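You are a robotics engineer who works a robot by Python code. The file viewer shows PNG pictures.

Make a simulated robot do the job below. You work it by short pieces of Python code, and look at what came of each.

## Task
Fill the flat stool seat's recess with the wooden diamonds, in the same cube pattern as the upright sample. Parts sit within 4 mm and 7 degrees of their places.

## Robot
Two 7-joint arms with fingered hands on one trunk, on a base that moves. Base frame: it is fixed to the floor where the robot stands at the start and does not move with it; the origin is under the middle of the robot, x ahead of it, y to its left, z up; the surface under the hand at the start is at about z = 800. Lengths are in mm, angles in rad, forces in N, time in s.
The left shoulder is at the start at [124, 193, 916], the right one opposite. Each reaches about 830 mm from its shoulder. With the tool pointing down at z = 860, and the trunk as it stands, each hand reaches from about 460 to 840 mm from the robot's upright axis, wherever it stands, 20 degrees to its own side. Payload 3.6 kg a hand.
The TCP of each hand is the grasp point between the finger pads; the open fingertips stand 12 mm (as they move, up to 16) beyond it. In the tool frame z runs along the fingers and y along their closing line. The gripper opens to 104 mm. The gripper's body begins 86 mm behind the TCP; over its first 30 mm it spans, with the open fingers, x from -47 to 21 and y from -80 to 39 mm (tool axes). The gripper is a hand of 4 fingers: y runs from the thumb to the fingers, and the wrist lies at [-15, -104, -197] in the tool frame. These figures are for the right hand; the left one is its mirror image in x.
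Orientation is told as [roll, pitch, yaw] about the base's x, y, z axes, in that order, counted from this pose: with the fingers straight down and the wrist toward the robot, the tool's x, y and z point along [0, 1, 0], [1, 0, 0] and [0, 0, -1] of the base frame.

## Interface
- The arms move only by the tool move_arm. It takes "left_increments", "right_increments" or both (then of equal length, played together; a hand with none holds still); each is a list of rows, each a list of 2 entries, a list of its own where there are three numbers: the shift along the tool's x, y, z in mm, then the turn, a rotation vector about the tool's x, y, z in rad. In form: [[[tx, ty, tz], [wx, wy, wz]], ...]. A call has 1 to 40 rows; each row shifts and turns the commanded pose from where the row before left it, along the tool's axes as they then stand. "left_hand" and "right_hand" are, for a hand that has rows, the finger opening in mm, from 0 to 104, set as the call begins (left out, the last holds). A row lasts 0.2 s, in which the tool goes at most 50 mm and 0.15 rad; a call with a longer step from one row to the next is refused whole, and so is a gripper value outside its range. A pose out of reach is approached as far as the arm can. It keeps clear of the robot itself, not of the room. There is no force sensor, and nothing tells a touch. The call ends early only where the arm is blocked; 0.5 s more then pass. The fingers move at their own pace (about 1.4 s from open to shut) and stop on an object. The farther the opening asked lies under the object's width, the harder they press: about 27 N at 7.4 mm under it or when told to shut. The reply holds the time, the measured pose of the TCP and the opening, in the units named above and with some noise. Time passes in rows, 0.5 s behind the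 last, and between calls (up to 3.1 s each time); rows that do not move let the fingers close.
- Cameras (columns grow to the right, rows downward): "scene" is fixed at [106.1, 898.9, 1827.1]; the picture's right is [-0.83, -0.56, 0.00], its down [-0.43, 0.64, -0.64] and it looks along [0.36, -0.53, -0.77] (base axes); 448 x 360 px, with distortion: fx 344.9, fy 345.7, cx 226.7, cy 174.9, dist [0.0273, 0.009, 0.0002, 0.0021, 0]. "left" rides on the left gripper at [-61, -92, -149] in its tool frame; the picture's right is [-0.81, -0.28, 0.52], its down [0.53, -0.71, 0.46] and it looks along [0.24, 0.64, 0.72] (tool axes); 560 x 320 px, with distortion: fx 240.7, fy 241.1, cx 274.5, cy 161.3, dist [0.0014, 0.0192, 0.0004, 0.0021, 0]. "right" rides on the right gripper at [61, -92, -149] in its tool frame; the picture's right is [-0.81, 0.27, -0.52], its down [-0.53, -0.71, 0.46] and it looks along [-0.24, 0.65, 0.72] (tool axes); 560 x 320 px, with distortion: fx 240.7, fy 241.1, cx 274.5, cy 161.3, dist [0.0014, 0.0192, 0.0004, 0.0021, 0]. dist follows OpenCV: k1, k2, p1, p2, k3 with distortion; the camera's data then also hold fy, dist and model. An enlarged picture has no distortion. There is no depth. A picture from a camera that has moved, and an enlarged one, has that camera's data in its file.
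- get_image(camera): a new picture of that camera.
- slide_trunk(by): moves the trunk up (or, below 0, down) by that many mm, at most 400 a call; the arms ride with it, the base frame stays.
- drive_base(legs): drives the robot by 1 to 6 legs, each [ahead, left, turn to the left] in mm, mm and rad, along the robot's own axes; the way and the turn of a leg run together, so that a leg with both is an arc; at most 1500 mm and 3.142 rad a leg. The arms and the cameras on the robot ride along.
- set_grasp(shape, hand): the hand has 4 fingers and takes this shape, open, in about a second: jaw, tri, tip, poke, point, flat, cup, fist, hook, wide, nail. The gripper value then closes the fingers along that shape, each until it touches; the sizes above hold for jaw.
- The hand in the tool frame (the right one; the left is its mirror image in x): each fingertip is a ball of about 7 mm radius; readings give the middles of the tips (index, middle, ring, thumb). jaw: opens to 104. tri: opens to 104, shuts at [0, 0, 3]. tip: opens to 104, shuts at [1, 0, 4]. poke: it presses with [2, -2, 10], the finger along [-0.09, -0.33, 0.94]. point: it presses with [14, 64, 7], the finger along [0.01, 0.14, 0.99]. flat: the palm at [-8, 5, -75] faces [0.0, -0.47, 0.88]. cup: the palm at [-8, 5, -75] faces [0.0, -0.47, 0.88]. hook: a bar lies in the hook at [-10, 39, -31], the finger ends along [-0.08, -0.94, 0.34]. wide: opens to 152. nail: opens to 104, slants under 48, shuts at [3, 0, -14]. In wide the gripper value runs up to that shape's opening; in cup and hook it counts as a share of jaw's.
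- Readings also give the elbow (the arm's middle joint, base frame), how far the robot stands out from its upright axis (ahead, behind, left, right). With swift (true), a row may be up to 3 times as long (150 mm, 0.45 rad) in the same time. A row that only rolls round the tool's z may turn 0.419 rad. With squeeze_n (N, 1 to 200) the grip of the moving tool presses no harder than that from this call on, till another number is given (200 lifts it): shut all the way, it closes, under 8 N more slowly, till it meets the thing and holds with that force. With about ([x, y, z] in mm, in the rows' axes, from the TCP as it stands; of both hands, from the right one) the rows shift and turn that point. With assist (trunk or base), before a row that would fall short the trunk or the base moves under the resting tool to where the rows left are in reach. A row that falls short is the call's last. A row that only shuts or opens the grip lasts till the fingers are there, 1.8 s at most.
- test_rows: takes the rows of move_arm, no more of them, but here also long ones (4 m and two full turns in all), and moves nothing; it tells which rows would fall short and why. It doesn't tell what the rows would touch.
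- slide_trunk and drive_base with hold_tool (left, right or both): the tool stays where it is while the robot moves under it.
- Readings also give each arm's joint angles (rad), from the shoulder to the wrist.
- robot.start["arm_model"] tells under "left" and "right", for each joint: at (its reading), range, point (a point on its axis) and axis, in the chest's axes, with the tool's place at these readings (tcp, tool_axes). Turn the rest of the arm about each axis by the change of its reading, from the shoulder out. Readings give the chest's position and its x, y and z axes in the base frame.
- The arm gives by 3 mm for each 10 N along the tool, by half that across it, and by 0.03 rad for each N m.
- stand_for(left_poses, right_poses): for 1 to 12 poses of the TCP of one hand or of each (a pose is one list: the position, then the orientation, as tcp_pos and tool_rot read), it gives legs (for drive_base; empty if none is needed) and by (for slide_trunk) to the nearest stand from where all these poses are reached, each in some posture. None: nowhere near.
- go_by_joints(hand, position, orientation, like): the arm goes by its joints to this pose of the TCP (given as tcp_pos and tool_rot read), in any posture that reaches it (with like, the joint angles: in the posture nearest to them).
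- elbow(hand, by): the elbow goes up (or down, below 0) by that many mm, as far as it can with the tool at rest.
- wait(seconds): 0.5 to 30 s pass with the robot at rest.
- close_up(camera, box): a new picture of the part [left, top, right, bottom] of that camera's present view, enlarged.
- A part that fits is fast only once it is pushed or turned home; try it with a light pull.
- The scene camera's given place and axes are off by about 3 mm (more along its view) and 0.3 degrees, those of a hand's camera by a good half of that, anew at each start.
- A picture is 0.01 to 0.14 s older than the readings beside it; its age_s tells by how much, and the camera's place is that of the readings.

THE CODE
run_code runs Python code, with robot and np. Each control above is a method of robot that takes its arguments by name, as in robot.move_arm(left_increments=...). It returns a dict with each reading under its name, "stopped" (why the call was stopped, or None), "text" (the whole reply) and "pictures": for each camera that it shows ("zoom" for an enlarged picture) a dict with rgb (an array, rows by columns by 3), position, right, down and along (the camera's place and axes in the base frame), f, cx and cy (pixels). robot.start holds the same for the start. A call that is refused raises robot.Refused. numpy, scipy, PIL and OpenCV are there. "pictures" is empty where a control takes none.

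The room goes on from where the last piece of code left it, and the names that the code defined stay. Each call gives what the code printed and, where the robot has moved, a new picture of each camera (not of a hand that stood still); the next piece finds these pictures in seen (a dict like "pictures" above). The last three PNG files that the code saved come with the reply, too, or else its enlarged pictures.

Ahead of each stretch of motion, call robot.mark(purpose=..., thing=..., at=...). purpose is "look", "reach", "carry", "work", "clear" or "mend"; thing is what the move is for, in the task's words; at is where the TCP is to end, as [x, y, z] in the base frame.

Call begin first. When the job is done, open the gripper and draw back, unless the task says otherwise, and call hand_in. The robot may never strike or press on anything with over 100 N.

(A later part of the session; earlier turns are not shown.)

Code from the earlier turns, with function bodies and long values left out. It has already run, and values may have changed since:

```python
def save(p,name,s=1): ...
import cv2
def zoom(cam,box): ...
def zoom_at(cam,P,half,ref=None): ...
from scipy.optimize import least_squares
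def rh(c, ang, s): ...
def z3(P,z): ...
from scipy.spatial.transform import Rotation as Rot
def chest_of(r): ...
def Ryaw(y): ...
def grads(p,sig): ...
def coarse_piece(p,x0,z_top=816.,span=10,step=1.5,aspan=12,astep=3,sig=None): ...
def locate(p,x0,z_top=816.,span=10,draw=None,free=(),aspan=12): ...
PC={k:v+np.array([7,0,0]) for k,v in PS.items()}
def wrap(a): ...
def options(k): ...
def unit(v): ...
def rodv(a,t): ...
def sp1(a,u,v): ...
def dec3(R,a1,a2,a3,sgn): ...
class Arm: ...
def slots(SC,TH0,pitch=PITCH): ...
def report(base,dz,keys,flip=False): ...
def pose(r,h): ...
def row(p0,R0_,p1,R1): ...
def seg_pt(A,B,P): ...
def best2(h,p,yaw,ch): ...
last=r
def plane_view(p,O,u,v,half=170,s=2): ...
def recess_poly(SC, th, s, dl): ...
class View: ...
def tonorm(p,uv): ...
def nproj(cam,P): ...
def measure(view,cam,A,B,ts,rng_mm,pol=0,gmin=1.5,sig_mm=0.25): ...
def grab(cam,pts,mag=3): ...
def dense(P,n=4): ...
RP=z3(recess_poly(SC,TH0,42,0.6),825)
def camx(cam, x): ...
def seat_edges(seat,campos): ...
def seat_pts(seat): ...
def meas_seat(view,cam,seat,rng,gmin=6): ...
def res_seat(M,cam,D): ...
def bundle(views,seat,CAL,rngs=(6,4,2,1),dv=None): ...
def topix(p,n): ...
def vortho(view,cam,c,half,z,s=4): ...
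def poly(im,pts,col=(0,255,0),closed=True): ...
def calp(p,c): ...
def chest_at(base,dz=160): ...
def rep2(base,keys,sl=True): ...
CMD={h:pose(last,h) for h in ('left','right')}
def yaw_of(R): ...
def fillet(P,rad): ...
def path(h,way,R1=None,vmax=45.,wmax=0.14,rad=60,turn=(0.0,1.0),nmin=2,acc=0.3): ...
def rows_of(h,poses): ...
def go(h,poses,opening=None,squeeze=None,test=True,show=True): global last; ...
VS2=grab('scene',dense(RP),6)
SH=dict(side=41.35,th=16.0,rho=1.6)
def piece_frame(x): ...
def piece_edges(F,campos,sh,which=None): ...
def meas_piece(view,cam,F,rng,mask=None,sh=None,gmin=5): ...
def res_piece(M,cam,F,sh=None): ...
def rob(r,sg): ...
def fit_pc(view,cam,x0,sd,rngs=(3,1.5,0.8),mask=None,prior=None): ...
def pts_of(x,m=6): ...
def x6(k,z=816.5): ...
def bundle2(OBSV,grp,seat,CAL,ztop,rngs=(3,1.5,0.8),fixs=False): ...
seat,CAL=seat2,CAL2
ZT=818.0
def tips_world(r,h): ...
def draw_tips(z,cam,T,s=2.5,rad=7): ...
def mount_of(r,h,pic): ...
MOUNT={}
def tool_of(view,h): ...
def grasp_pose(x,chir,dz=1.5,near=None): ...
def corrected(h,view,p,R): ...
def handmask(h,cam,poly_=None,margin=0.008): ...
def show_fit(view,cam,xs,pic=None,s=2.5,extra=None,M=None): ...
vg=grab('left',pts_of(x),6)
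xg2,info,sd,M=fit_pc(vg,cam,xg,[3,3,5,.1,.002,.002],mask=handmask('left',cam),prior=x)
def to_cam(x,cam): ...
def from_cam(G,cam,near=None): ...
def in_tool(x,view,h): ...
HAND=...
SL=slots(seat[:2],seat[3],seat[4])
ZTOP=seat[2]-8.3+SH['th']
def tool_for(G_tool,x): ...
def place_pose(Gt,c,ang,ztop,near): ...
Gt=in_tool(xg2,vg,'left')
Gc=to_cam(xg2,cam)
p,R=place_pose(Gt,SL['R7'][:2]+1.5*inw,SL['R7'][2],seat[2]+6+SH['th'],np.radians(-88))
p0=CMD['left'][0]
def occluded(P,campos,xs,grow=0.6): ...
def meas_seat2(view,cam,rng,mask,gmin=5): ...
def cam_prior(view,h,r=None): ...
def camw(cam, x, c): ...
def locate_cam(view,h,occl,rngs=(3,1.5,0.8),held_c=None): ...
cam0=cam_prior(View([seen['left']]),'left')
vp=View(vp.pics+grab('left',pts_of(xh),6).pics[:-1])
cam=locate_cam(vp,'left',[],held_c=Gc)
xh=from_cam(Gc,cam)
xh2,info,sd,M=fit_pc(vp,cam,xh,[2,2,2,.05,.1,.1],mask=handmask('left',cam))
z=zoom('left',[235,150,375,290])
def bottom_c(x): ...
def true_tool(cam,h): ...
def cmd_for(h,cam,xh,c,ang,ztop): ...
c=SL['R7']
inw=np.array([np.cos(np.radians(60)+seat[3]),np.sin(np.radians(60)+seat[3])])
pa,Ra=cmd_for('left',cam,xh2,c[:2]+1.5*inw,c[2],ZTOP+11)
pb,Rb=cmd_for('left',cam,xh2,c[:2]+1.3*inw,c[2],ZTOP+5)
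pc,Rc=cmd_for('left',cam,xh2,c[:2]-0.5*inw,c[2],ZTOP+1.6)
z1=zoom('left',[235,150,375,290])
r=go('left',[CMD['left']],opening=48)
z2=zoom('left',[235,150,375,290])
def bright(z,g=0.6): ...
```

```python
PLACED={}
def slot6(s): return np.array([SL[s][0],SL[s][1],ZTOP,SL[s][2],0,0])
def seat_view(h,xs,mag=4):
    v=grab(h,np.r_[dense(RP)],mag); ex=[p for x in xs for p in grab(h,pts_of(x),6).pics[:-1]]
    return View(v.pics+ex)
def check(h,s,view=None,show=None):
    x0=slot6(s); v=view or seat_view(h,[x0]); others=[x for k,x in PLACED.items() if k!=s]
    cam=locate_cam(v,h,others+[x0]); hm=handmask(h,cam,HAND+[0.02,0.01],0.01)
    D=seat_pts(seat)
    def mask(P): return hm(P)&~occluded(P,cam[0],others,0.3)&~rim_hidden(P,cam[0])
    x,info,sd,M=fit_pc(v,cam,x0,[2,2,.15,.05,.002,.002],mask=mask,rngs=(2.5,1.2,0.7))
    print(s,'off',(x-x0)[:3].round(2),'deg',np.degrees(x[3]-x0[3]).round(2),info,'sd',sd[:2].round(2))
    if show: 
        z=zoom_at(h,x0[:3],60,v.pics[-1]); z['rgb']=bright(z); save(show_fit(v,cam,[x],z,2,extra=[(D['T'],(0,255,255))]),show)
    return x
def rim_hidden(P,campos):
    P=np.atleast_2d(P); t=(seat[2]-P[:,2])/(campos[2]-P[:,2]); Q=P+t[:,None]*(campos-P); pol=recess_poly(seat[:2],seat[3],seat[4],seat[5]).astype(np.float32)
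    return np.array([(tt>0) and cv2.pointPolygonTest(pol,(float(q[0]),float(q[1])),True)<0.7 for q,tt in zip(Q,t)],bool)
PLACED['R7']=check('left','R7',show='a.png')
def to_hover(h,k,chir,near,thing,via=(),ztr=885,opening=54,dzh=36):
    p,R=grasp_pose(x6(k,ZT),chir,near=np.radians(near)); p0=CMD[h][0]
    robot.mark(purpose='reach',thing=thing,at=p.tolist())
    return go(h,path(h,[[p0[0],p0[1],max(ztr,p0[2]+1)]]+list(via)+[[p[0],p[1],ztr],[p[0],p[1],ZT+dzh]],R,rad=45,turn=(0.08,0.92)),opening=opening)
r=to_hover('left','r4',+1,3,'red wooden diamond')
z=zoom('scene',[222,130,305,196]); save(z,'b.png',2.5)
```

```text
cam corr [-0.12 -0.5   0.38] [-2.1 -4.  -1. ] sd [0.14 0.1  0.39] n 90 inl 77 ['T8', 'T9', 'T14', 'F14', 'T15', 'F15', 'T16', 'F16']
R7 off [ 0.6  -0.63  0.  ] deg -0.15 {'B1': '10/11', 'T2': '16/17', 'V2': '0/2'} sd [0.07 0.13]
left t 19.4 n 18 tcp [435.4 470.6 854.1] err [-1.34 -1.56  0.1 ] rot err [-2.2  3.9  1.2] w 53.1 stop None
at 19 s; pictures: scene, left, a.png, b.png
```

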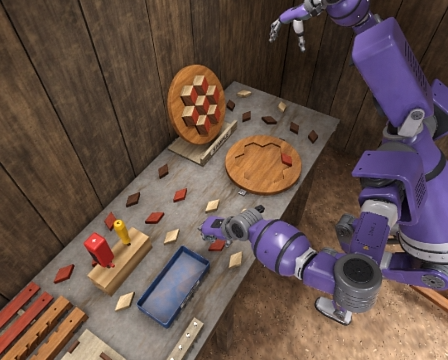

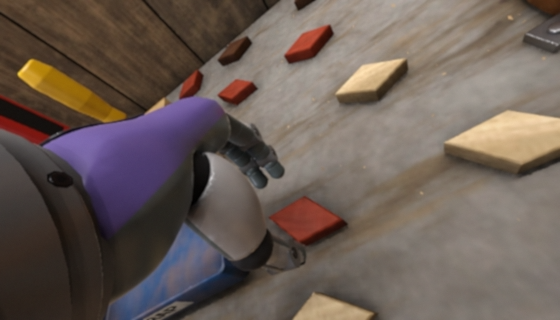

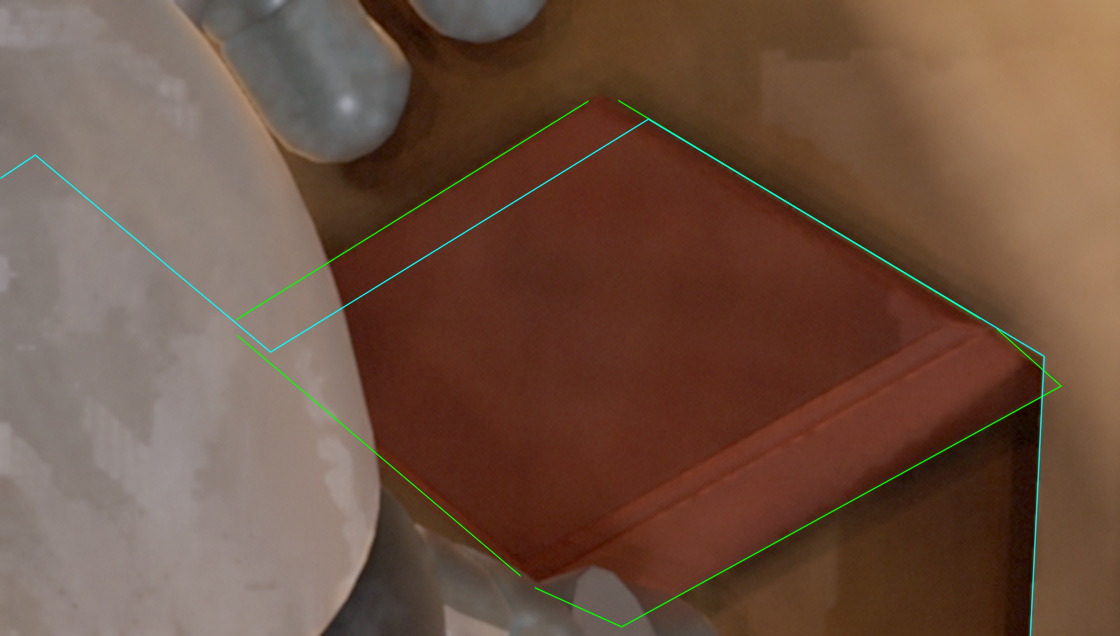

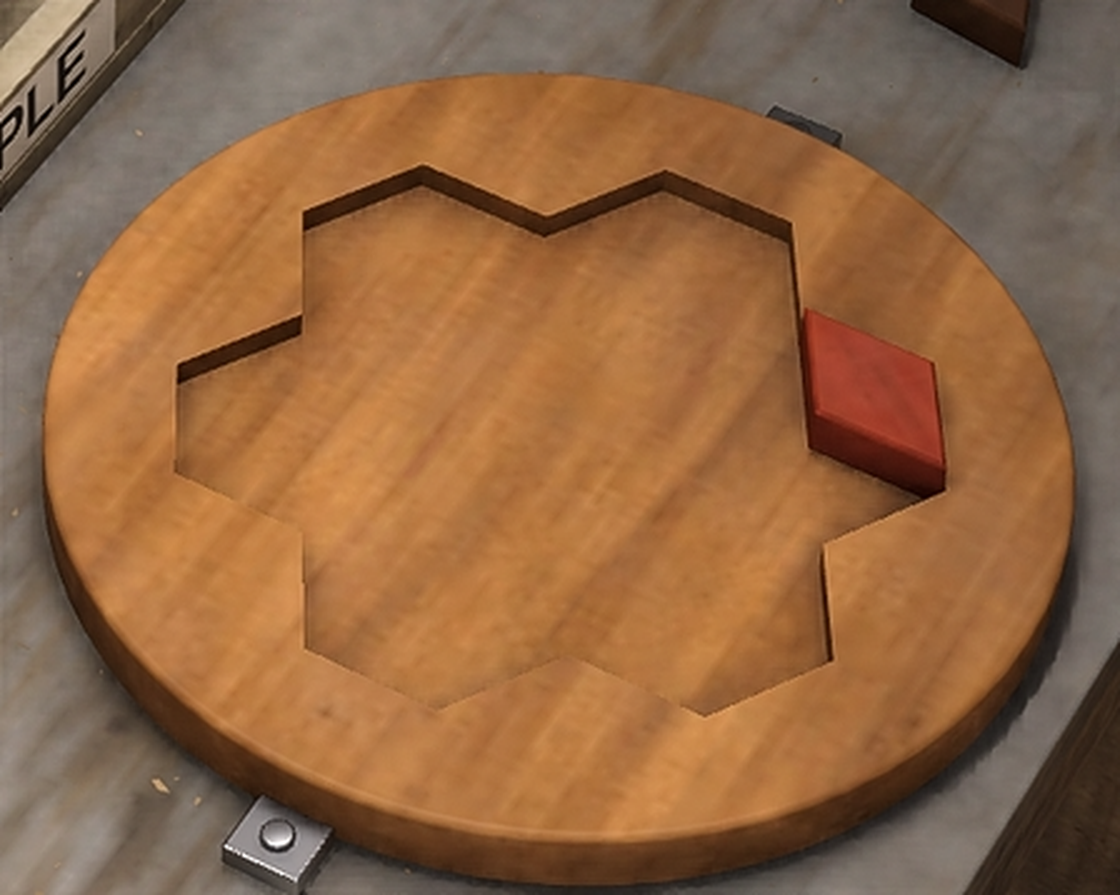

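```python
HOV=tonorm(seen['left'],np.array([(-200,125),(0,123),(45,141),(70,131),(130,117),(170,101),(200,94),(220,98),(232,115),(255,124),(272,144),(286,172),(268,188),(256,190),(264,208),(268,230),(282,237),(300,244),(307,256),(303,266),(272,276),(240,272),(187,219),(172,242),(152,267),(122,297),(107,322),(-200,322)],float))
# scene camera tied to the seat
cs0=camx(VS2.cam(),CAL['scene']); c3=np.r_[seat[:3]]; xs_=np.zeros(6); D=seat_pts(seat)
for rng in (2,1):
    M=meas_seat(VS2,camw(cs0,xs_,c3),seat,rng)
    s=least_squares(lambda y:np.r_[rob(res_seat(M,camw(cs0,y,c3),D),0.15),y/np.r_[1,1,1,.002,.002,.002]],xs_); xs_=s.x
SCAM=camw(cs0,xs_,c3); print(xs_,np.median(np.abs(res_seat(M,SCAM,D))))
def scene_check(keys=None,show='s.png',update=True):
    v=grab('scene',dense(RP),6); out={}
    for s in (keys or list(PLACED)):
        others=[x for k,x in PLACED.items() if k!=s]; x0=slot6(s)
        mask=lambda P:~occluded(P,SCAM[0],others,0.2)&~rim_hidden(P,SCAM[0])
        x,info,sd,M=fit_pc(v,SCAM,PLACED.get(s,x0),[2,2,.05,.05,.001,.001],mask=mask,rngs=(2.0,1.2),prior=x0); out[s]=x
        print(s,'off',(x-x0)[:2].round(2),'deg',np.degrees(x[3]-x0[3]).round(2),info,'sd',sd[:2].round(2))
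    if update: PLACED.update(out)
    if show:
        im,px=vortho(v,SCAM,seat[:2],(118,122),ZTOP-0.6,4); im0=im.copy()
        for s,x in PLACED.items(): poly(im,px(rh(x[:2],x[3],SH['side'])))
        save(np.hstack([im0,im]),show)
    return out
scene_check()
def look_piece(h,k):
    x0=x6(k,ZT); v=grab(h,pts_of(x0,10),6); cam=cam_prior(v,h)
    p=dict(v.pics[0],position=cam[0],right=cam[1][:,0],down=cam[1][:,1],along=cam[1][:,2]) if len(v.pics)==2 else None
    z=zoom_at(h,x0[:3]-[0,0,6],62,v.pics[-1]); p=dict(z,position=cam[0],right=cam[1][:,0],down=cam[1][:,1],along=cam[1][:,2])
    xc,_=coarse_piece(p,PC[k],ZT,span=4.5,step=0.75,aspan=3,astep=1.5); x0[[0,1,3]]=xc
    x,info,sd,M=fit_pc(v,cam,x0,[5,5,.7,.1,.002,.002],rngs=(1.5,0.8),mask=handmask(h,cam,HOV))
    print(k,'seen',x[:3].round(2),np.degrees(x[3]).round(2),'vs map',(x[:2]-PC[k][:2]).round(1),info)
    return x,v,cam,z
def pick(h,k,chir,dz=0.0,squeeze=6,show='a.png'):
    x,v,cam,z=look_piece(h,k); pt,Rt=true_tool(cam,h)
    p,R=grasp_pose(x,chir,dz=dz,near=yaw_of(CMD[h][1])); pc=p+CMD[h][0]-pt; Rc=Ryaw(yaw_of(R)+wrap(yaw_of(CMD[h][1])-yaw_of(Rt)))
    assert np.linalg.norm((pc-CMD[h][0])[:2])<8
    go(h,path(h,[[pc[0],pc[1],pc[2]+20],pc],Rc,vmax=16,rad=12,turn=(0,0.6)))
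    r=go(h,[CMD[h]],opening=0,squeeze=squeeze); print(r[h+'_fingertips'])
    vg=grab(h,pts_of(x),6); cam=cam_prior(vg,h)
    xg,info,sd,M=fit_pc(vg,cam,x,[2,2,.5,.1,.004,.004],rngs=(2.5,1.2,0.7),mask=handmask(h,cam))
    pt,Rt=true_tool(cam,h); o,Rp=piece_frame(xg); Gt=(Rt.T@(o-pt),Rt.T@Rp); print('held',xg[:3].round(2),np.degrees(xg[3]).round(2),info,'in tool',Gt[0].round(2))
    z=zoom_at(h,xg[:3]-[0,0,6],62,vg.pics[-1]); z['rgb']=bright(z); save(show_fit(vg,cam,[xg],z,2),show)
    return Gt,to_cam(xg,cam)
Gt,Gc=pick('left','r4',+1,dz=0.0,squeeze=6)
```

```text
[ 0.031 -0.169 -0.15  -0.001 -0.001 -0.   ] 0.09531743229796998
R7 off [ 0.53 -0.91] deg 0.32 {'B0': '19/19', 'V0': '0/3', 'B1': '16/17', 'T2': '19/19', 'V2': '1/2', 'T3': '2/19'} sd [0.09 0.1 ]
r4 seen [438.5  468.52 816.83] 63.49 vs map [1.5 0.9] {'T0': '19/19', 'B1': '19/19', 'V1': '3/3', 'T2': '19/19', 'V2': '4/4', 'T3': '19/19'}
left t 20.6 n 4 tcp [438.3 474.1 817.3] err [-1.19 -0.47  1.1 ] rot err [-2.2  3.9  0.8] w 53.1 stop None
left t 22.3 n 1 tcp [438.2 474.1 817.6] err [-1.29 -0.47  1.4 ] rot err [-2.2  3.9  0.8] w 31.2 stop None
[[-8.8, 20.9, 3.9], [8.6, 22.0, 3.8], [25.3, -7.2, -60.1], [0.2, -24.6, 3.2]]
held [438.15 468.78 816.38] 62.74 {'B1': '14/14', 'T2': '19/19', 'V2': '4/4', 'T3': '12/12'} in tool [-4.33 -0.11 -0.03]
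at 22 s; pictures: scene, left, s.png, a.png
```

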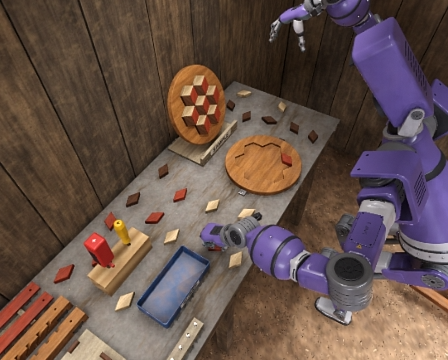

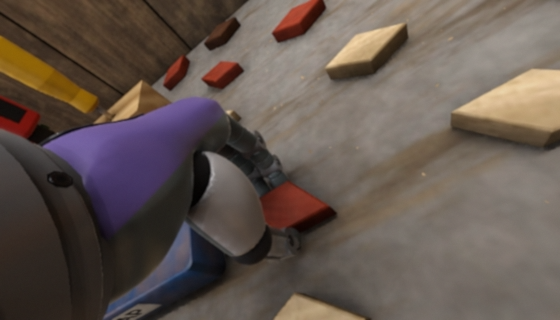

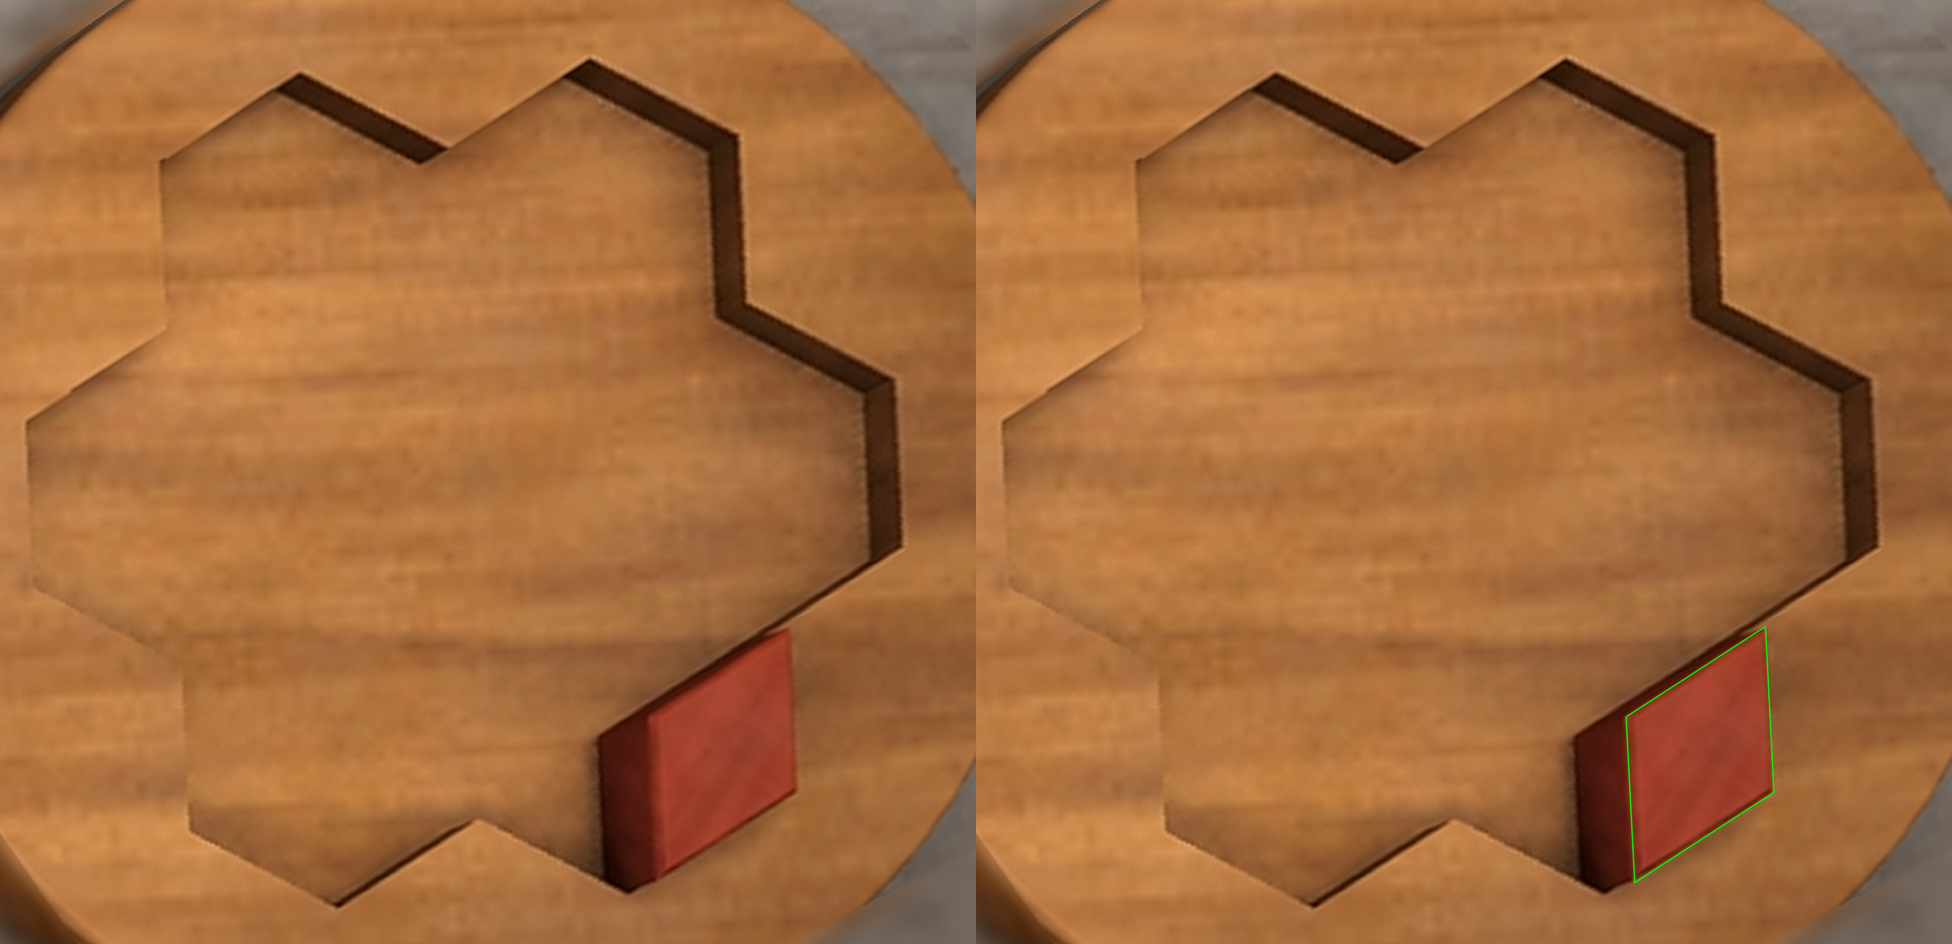

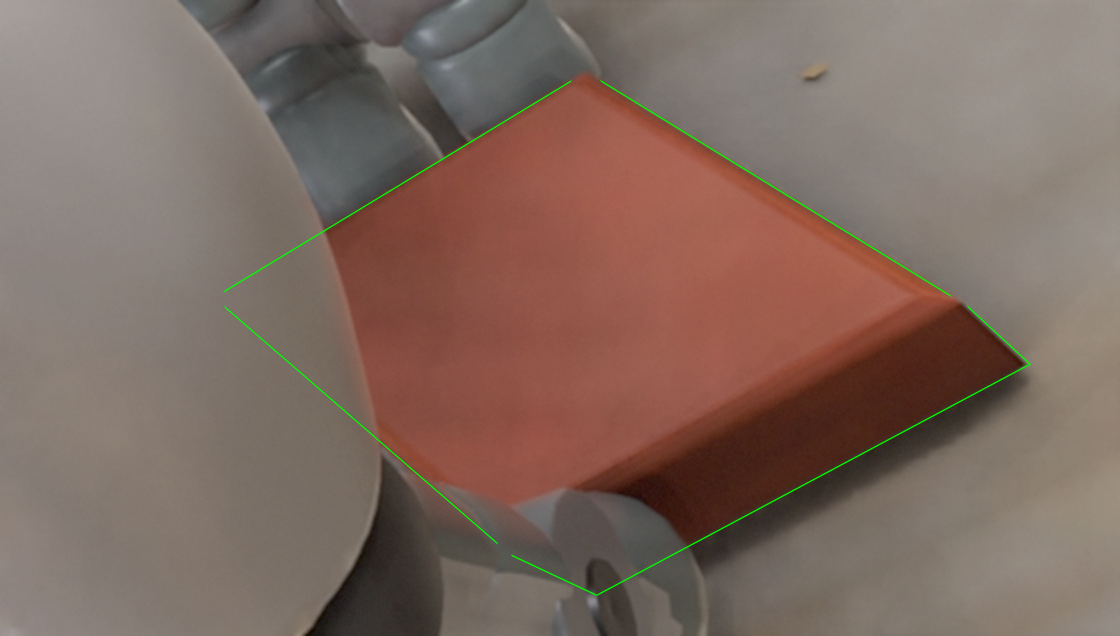

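```python
def carry(h,Gt,s,yaw,thing,off=(0,0),clear=None,via=(),ztr=885):
    zt=(ZTOP+SH['th']+4) if clear is None else clear
    p,R=place_pose(Gt,SL[s][:2]+np.array(off),SL[s][2],zt,np.radians(yaw)); p0=CMD[h][0]
    robot.mark(purpose='carry',thing=thing,at=[p[0],p[1],p[2]-zt+ZTOP+3])
    r=go(h,path(h,[[p0[0],p0[1],ztr]]+list(via)+[[p[0],p[1],ztr],p],R,rad=45,turn=(0.08,0.9))); print(r[h+'_fingertips'],r[h+'_joint angles'])
def dirv(a): return np.array([np.cos(np.radians(a)+seat[3]),np.sin(np.radians(a)+seat[3])])
def held_fit(h,Gc,show='a.png',tilt=0.03):
    cam0=cam_prior(View([robot.get_image(camera=h)['pictures'][h]]),h); xh=from_cam(Gc,cam0)
    v=seat_view(h,[xh]); cam=locate_cam(v,h,list(PLACED.values()),held_c=Gc); xh=from_cam(Gc,cam)
    x,info,sd,M=fit_pc(v,cam,xh,[1.5,1.5,.6,.03,tilt,tilt],rngs=(2,1.0,0.6),mask=handmask(h,cam))
    print('held',x[:3].round(2),np.degrees(x[3]).round(2),'slip',(x-xh)[:3].round(2),np.degrees((x-xh)[3:]).round(2),info,'sd',sd[:3].round(2))
    z=zoom_at(h,x[:3]-[0,0,12],75,v.pics[-1]); z['rgb']=bright(z)
    save(show_fit(v,cam,[x],z,2.5,extra=[(seat_pts(seat)['T'],(0,255,255))]+[(z3(rh(q[:2],q[3],SH['side']),ZTOP-1.2),(255,255,0)) for q in PLACED.values()]),show)
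    return x,v,cam
carry('left',Gt,'R5',-88,'red wooden diamond',off=1.5*dirv(60),clear=seat[2]+5+SH['th'])
xh,vp,cam=held_fit('left',Gc)
```

```text
left t 26.4 n 18 tcp [494.7  -9.7 847.8] err [-0.39  0.16  1.  ] rot err [-2.1  1.9  3.5] w 31.3 stop None
[[-8.8, 20.9, 3.9], [8.6, 22.0, 3.8], [24.7, -4.9, -64.4], [0.2, -24.6, 3.2]] [1.847, 0.569, -1.271, 1.738, 1.592, -1.143, -0.433]
cam corr [ 0.02 -1.31  1.14] [-1.4 -1.3 -0.1] sd [0.12 0.1  0.26] n 52 inl 48 ['T8', 'T9', 'T15', 'F15', 'T16', 'F16']
held [490.96 -10.83 848.3 ] -27.91 slip [0.09 0.13 0.04] [-0.8  -0.61  1.09] {'B1': '14/14', 'T2': '19/19', 'V2': '4/4', 'T3': '11/11'} sd [0.07 0.16 0.38]
at 26 s; pictures: scene, left, a.png
```

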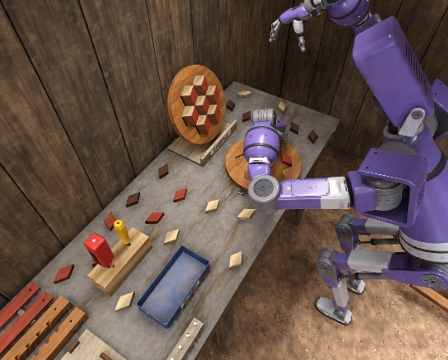

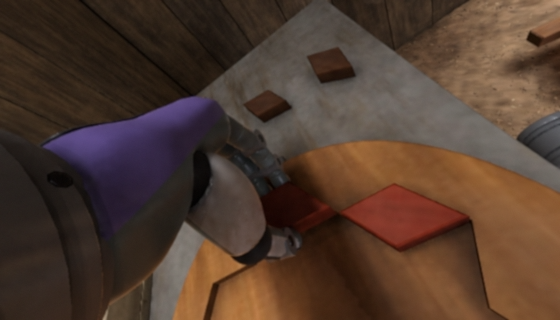

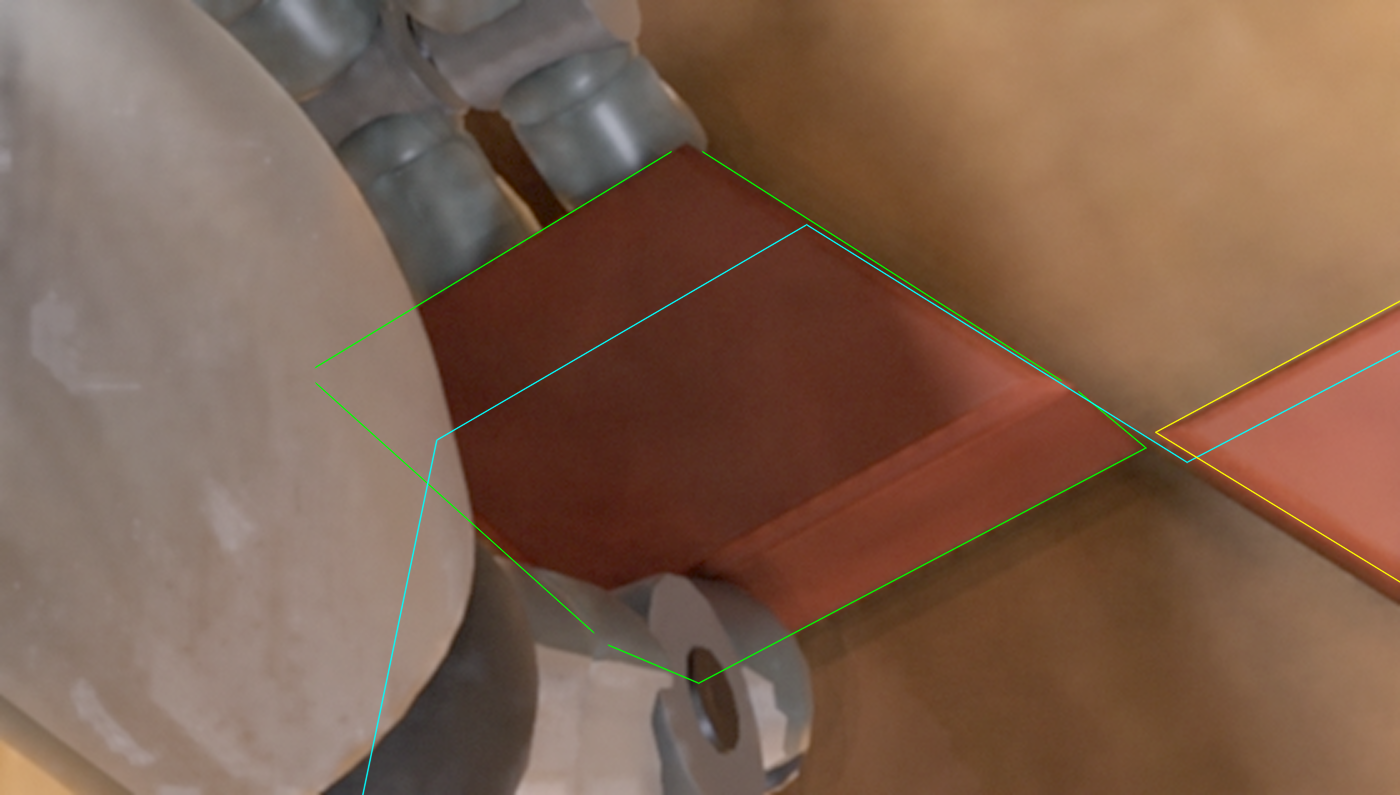

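```python
vA=View(vp.pics+grab('left',pts_of(PLACED['R7']),6).pics[:-1]); vS=grab('scene',dense(RP),6)
x=PLACED['R7']; c3=true_tool(cam,'left')[0]
obs=[(vA,cam,lambda P:handmask('left',cam,HAND)(P)&~occluded(P,cam[0],[xh])&~rim_hidden(P,cam[0])),(vS,SCAM,lambda P:~rim_hidden(P,SCAM[0]))]
for rng in (1.3,):
    Ms=[meas_piece(v,c,piece_frame(x),rng,m) for v,c,m in obs]
    for M,(v,c,m) in zip(Ms,obs):
        print([(mm[0],len(mm[1]),np.median(res_piece([mm],c,piece_frame(x))).round(2),np.std(res_piece([mm],c,piece_frame(x))).round(2)) for mm in M])
    def f(y):
        sh=dict(side=y[4],th=y[5],rho=y[6]); F=piece_frame([y[0],y[1],y[2],y[3],0,0])
        return np.concatenate([rob(res_piece(M,c,F,sh),0.15) for M,(v,c,m) in zip(Ms,obs)]+[[(y[2]-y[5]-(seat[2]-8.2))/0.25,(y[5]-16.1)/0.4,(y[6]-1.8)/0.5]])
    s=least_squares(f,np.r_[x[:4],41.5,16.3,1.8]); print(s.x-np.r_[slot6('R7')[:4],0,0,0],np.sqrt(np.diag(np.linalg.inv(s.jac.T@s.jac))))
z=zoom_at('left',x[:3]-[0,0,6],72,vp.pics[-1]); z['rgb']=bright(z); save(show_fit(vA,cam,[x],z,2.5,extra=[(seat_pts(seat)['T'],(0,255,255))]),'a.png'); save(z,'b.png',2.5)
```

```text
[(('B', 0), 19, np.float64(0.32), np.float64(0.12)), (('V', 0), 3, np.float64(-0.47), np.float64(0.39)), (('B', 1), 19, np.float64(0.49), np.float64(0.58)), (('T', 2), 19, np.float64(-0.25), np.float64(0.12)), (('V', 2), 4, np.float64(-0.72), np.float64(0.0)), (('T', 3), 19, np.float64(-0.12), np.float64(0.09))]
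[(('B', 0), 19, np.float64(0.11), np.float64(0.06)), (('V', 0), 2, np.float64(1.11), np.float64(0.16)), (('B', 1), 17, np.float64(0.09), np.float64(0.24)), (('T', 2), 19, np.float64(0.09), np.float64(0.08)), (('V', 2), 2, np.float64(0.15), np.float64(0.22)), (('T', 3), 19, np.float64(0.3), np.float64(0.26))]
[ 0.589 -0.504  0.314 -0.002 41.665 16.175  1.768] [0.035 0.078 0.268 0.001 0.095 0.263 0.391]
at 26 s; pictures: a.png, b.png
```

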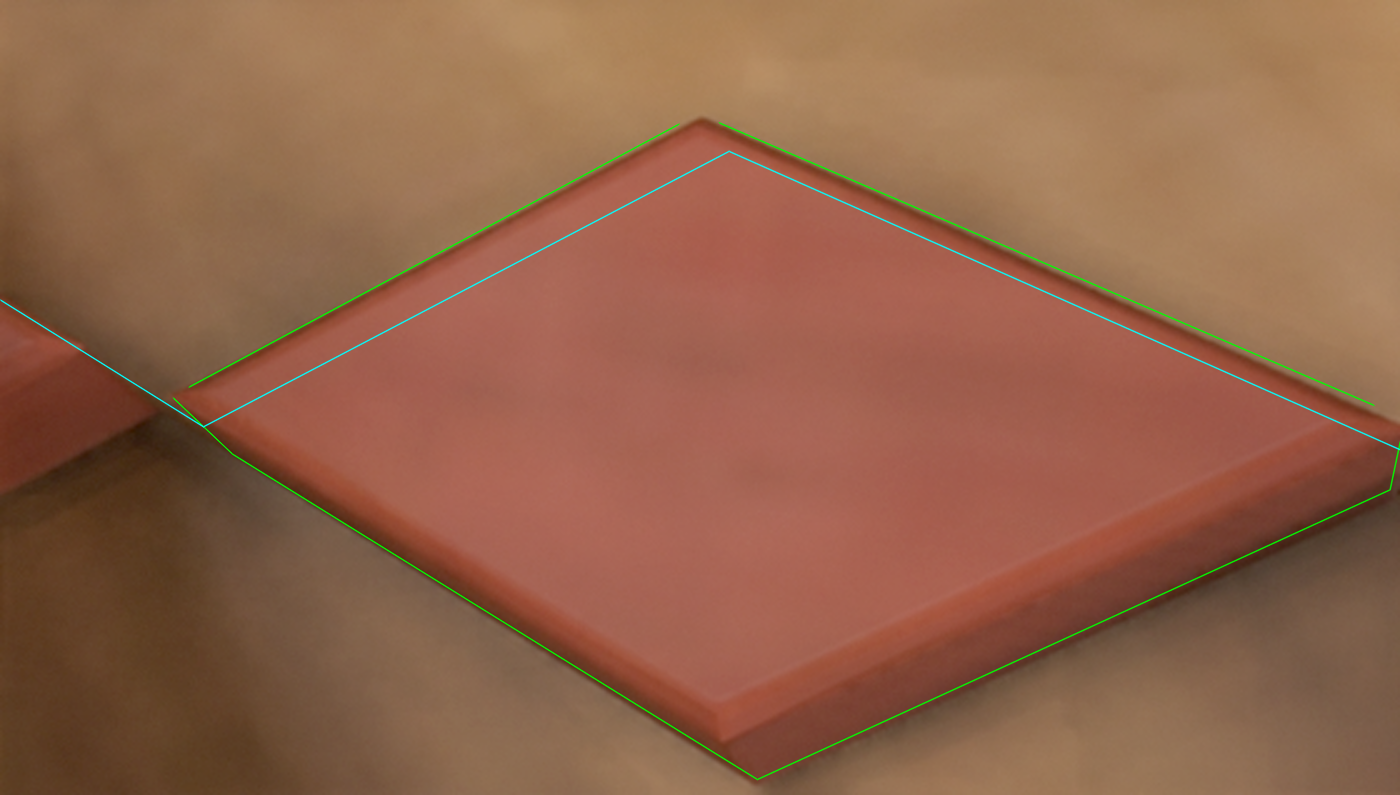

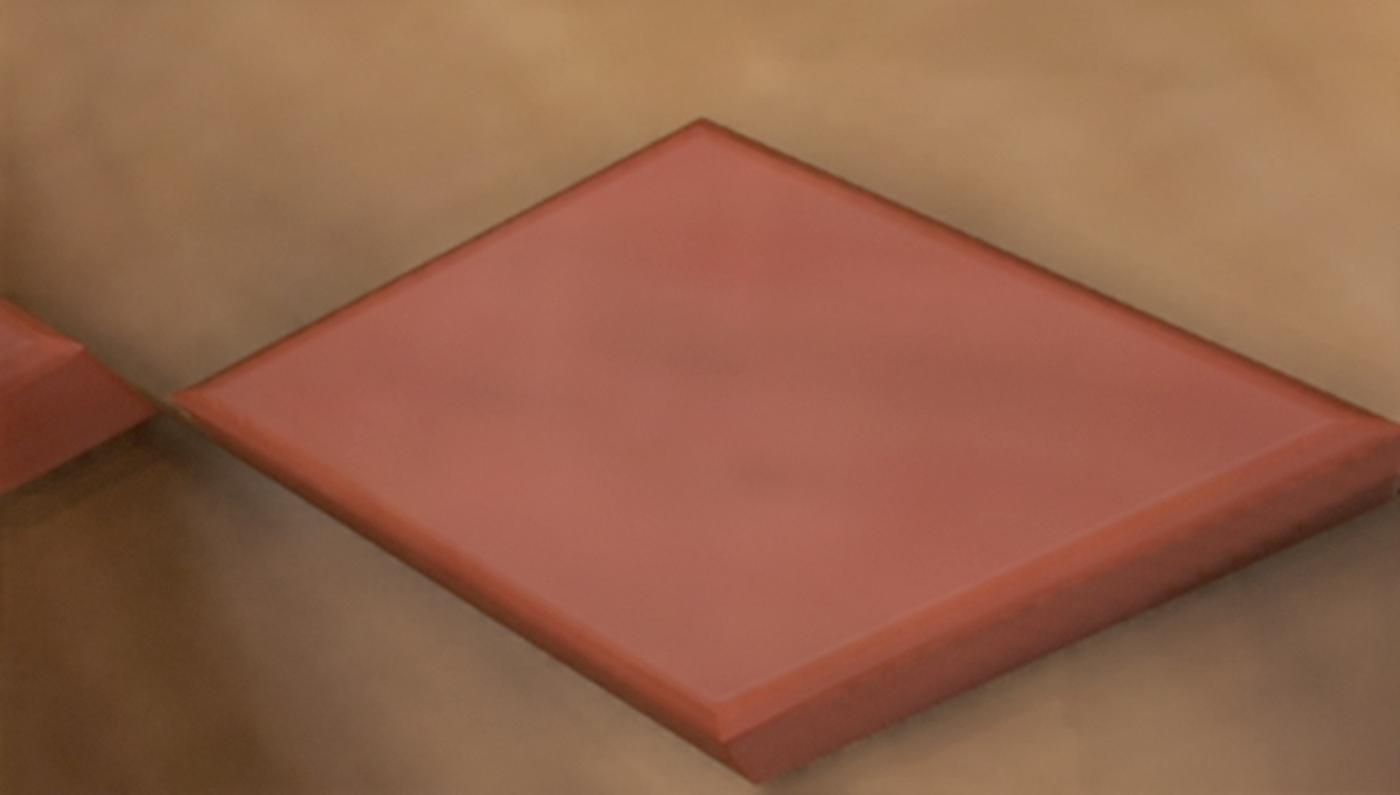

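```python
SH.update(side=41.62,th=16.2,rho=1.8); ZTOP=seat[2]+8.2; PLACED['R7'][:4]=slot6('R7')[:4]+[0.59,-0.5,0,-0.002]
def setdown(h,cam,xh,s,way,thing,dang=0.,opening=46,show=None):
    c=SL[s]; P=[cmd_for(h,cam,xh,c[:2]+np.array(o),c[2]+dang,ZTOP+z) for o,z in way]
    r=go(h,P,test=False); print(r[h+'_fingertips'])
    z1=zoom_at(h,[c[0],c[1],ZTOP-4],75)
    robot.mark(purpose='clear',thing=thing,at=(P[-1][0]+[0,0,45]).tolist())
    r=go(h,[CMD[h]],opening=opening)
    z2=zoom_at(h,[c[0],c[1],ZTOP-4],75)
    save(np.hstack([cv2.resize(bright(z),None,fx=1.6,fy=1.6,interpolation=cv2.INTER_CUBIC) for z in (z1,z2)]),show or 'b.png')
    PLACED[s]=slot6(s)+np.r_[way[-1][0],0,0,0,0]*0.3
d=dirv(60)
setdown('left',cam,xh,'R5',[(1.5*d,11),(1.3*d,5.5),(0.0*d,4),(-1.3*d,3.6)],'red wooden diamond')
PLACED['R5']=check('left','R5',show='a.png')
```

```text
left t 27.7 n 4 tcp [495.8 -11.2 836.3] err [1.93 0.04 0.46] rot err [-1.  -0.1  5.9] w 31.4 stop None
[[-8.8, 20.9, 3.9], [8.6, 22.0, 3.8], [24.4, -4.0, -64.7], [0.2, -24.6, 3.2]]
left t 29.1 n 1 tcp [495.3 -11.5 836.3] err [ 1.43 -0.26  0.46] rot err [-1.  -0.1  5.9] w 46.4 stop None
cam corr [-0.86 -1.07  1.48] [-1.3 -1.7 -3.5] sd [0.1  0.14 0.27] n 51 inl 50 ['T9', 'T15', 'F15', 'T16', 'F16']
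R5 off [ 0.14 -0.65  0.  ] deg -0.23 {'B1': '12/12', 'T2': '16/16'} sd [0.07 0.11]
at 29 s; pictures: scene, left, b.png, a.png
```

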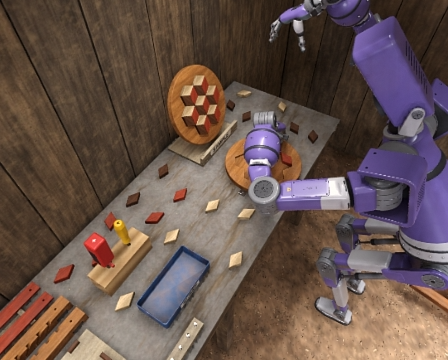

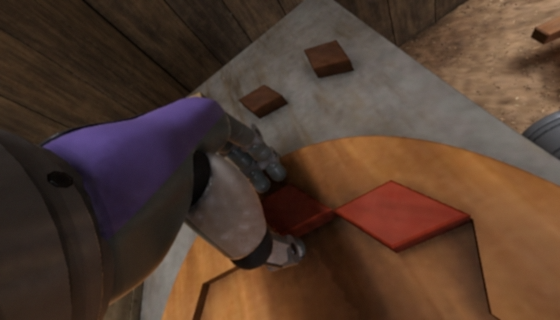

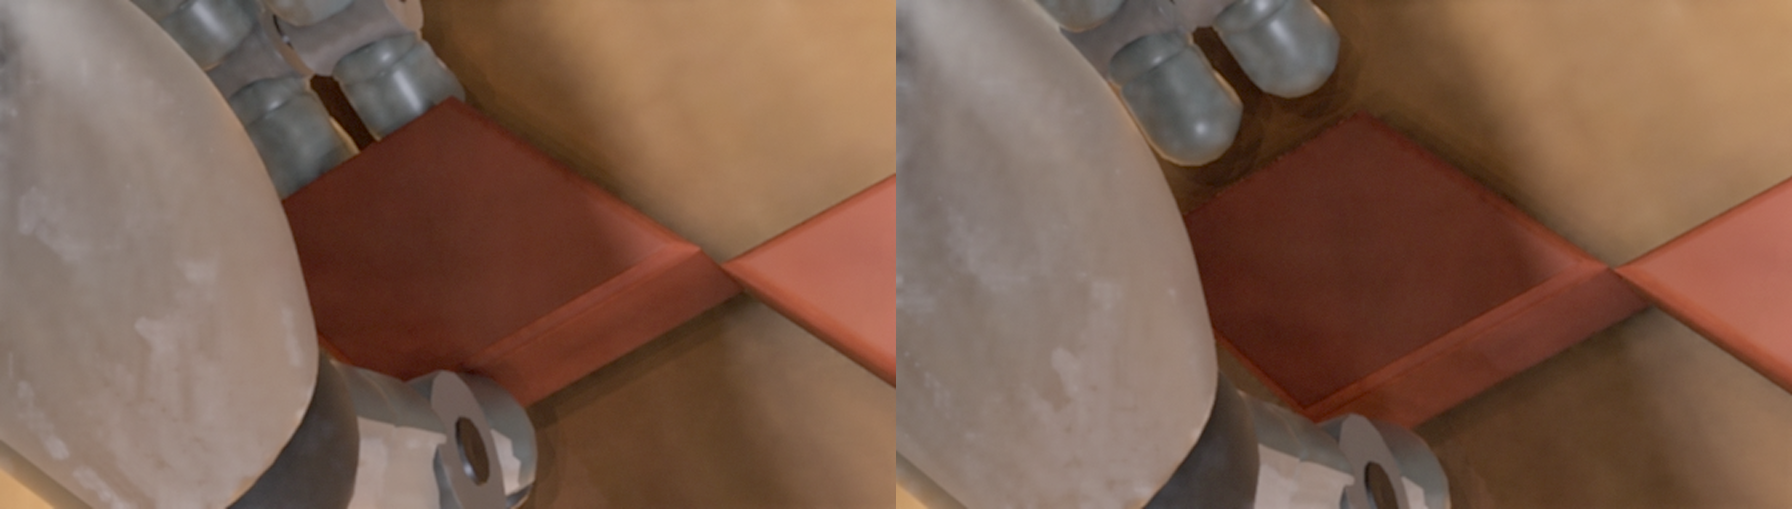

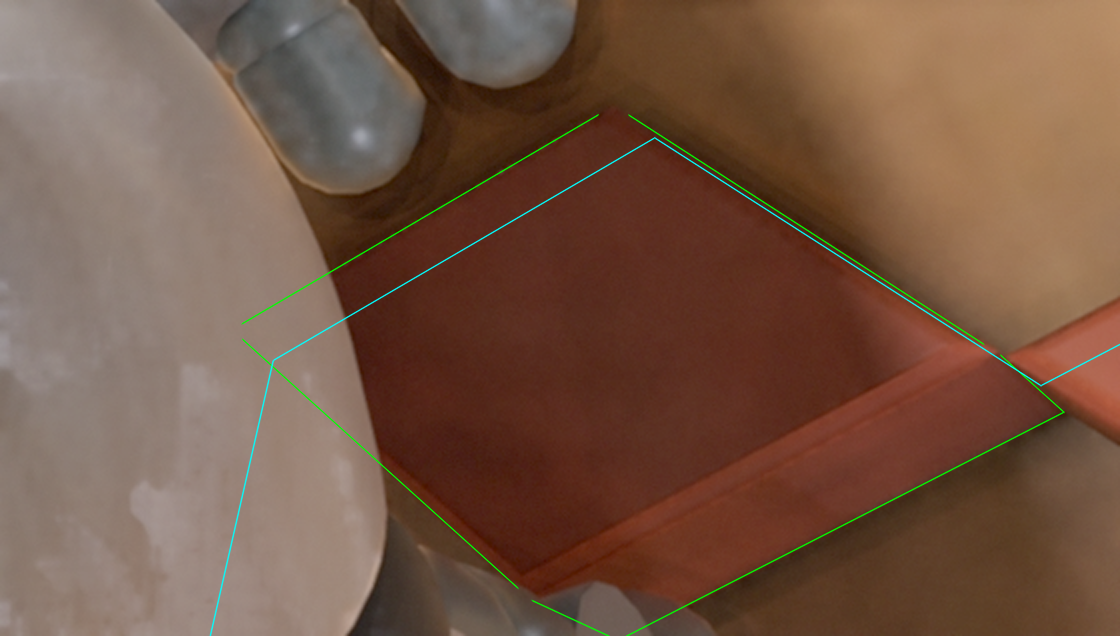

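```python
ZT=817.3
r=to_hover('left','l2',-1,-58,'light wooden diamond')
scene_check()
Gt,Gc=pick('left','l2',-1,dz=0.3,squeeze=6,show='b.png')
```

```text
left t 31.9 n 12 tcp [419.9 309.9 855. ] err [-0.94 -0.73  1.7 ] rot err [ 0.5 -0.9 -4.8] w 52.1 stop None
R7 off [ 0.46 -0.74] deg 0.16 {'B0': '19/19', 'V0': '0/2', 'B1': '16/17', 'T2': '19/19', 'V2': '1/2', 'T3': '2/19'} sd [0.08 0.1 ]
R5 off [-0.16 -0.83] deg 0.2 {'B0': '19/19', 'V0': '4/4', 'B1': '18/19', 'T2': '19/19', 'T3': '0/19'} sd [0.09 0.11]
l2 seen [425.56 313.6  816.05] 61.52 vs map [0.9 0.6] {'B0': '6/6', 'B1': '19/19', 'T2': '19/19', 'V2': '4/4', 'T3': '7/7'}
left t 33.2 n 4 tcp [421.9 310.7 816.9] err [-0.73 -0.95  1.19] rot err [-0.5  0.8  0.4] w 52.1 stop None
left t 34.9 n 1 tcp [422.3 311.  817. ] err [-0.33 -0.65  1.29] rot err [ 0.5 -0.8  0.4] w 31.7 stop None
[[-9.0, 22.4, 3.9], [8.2, 23.2, 3.4], [24.2, -6.8, -61.2], [0.0, -25.3, 3.0]]
held [426.95 312.37 816.17] 61.95 {'B1': '19/19', 'T2': '18/18', 'V2': '4/4'} in tool [5.07 1.2  0.38]
at 35 s; pictures: scene, left, s.png, b.png
```

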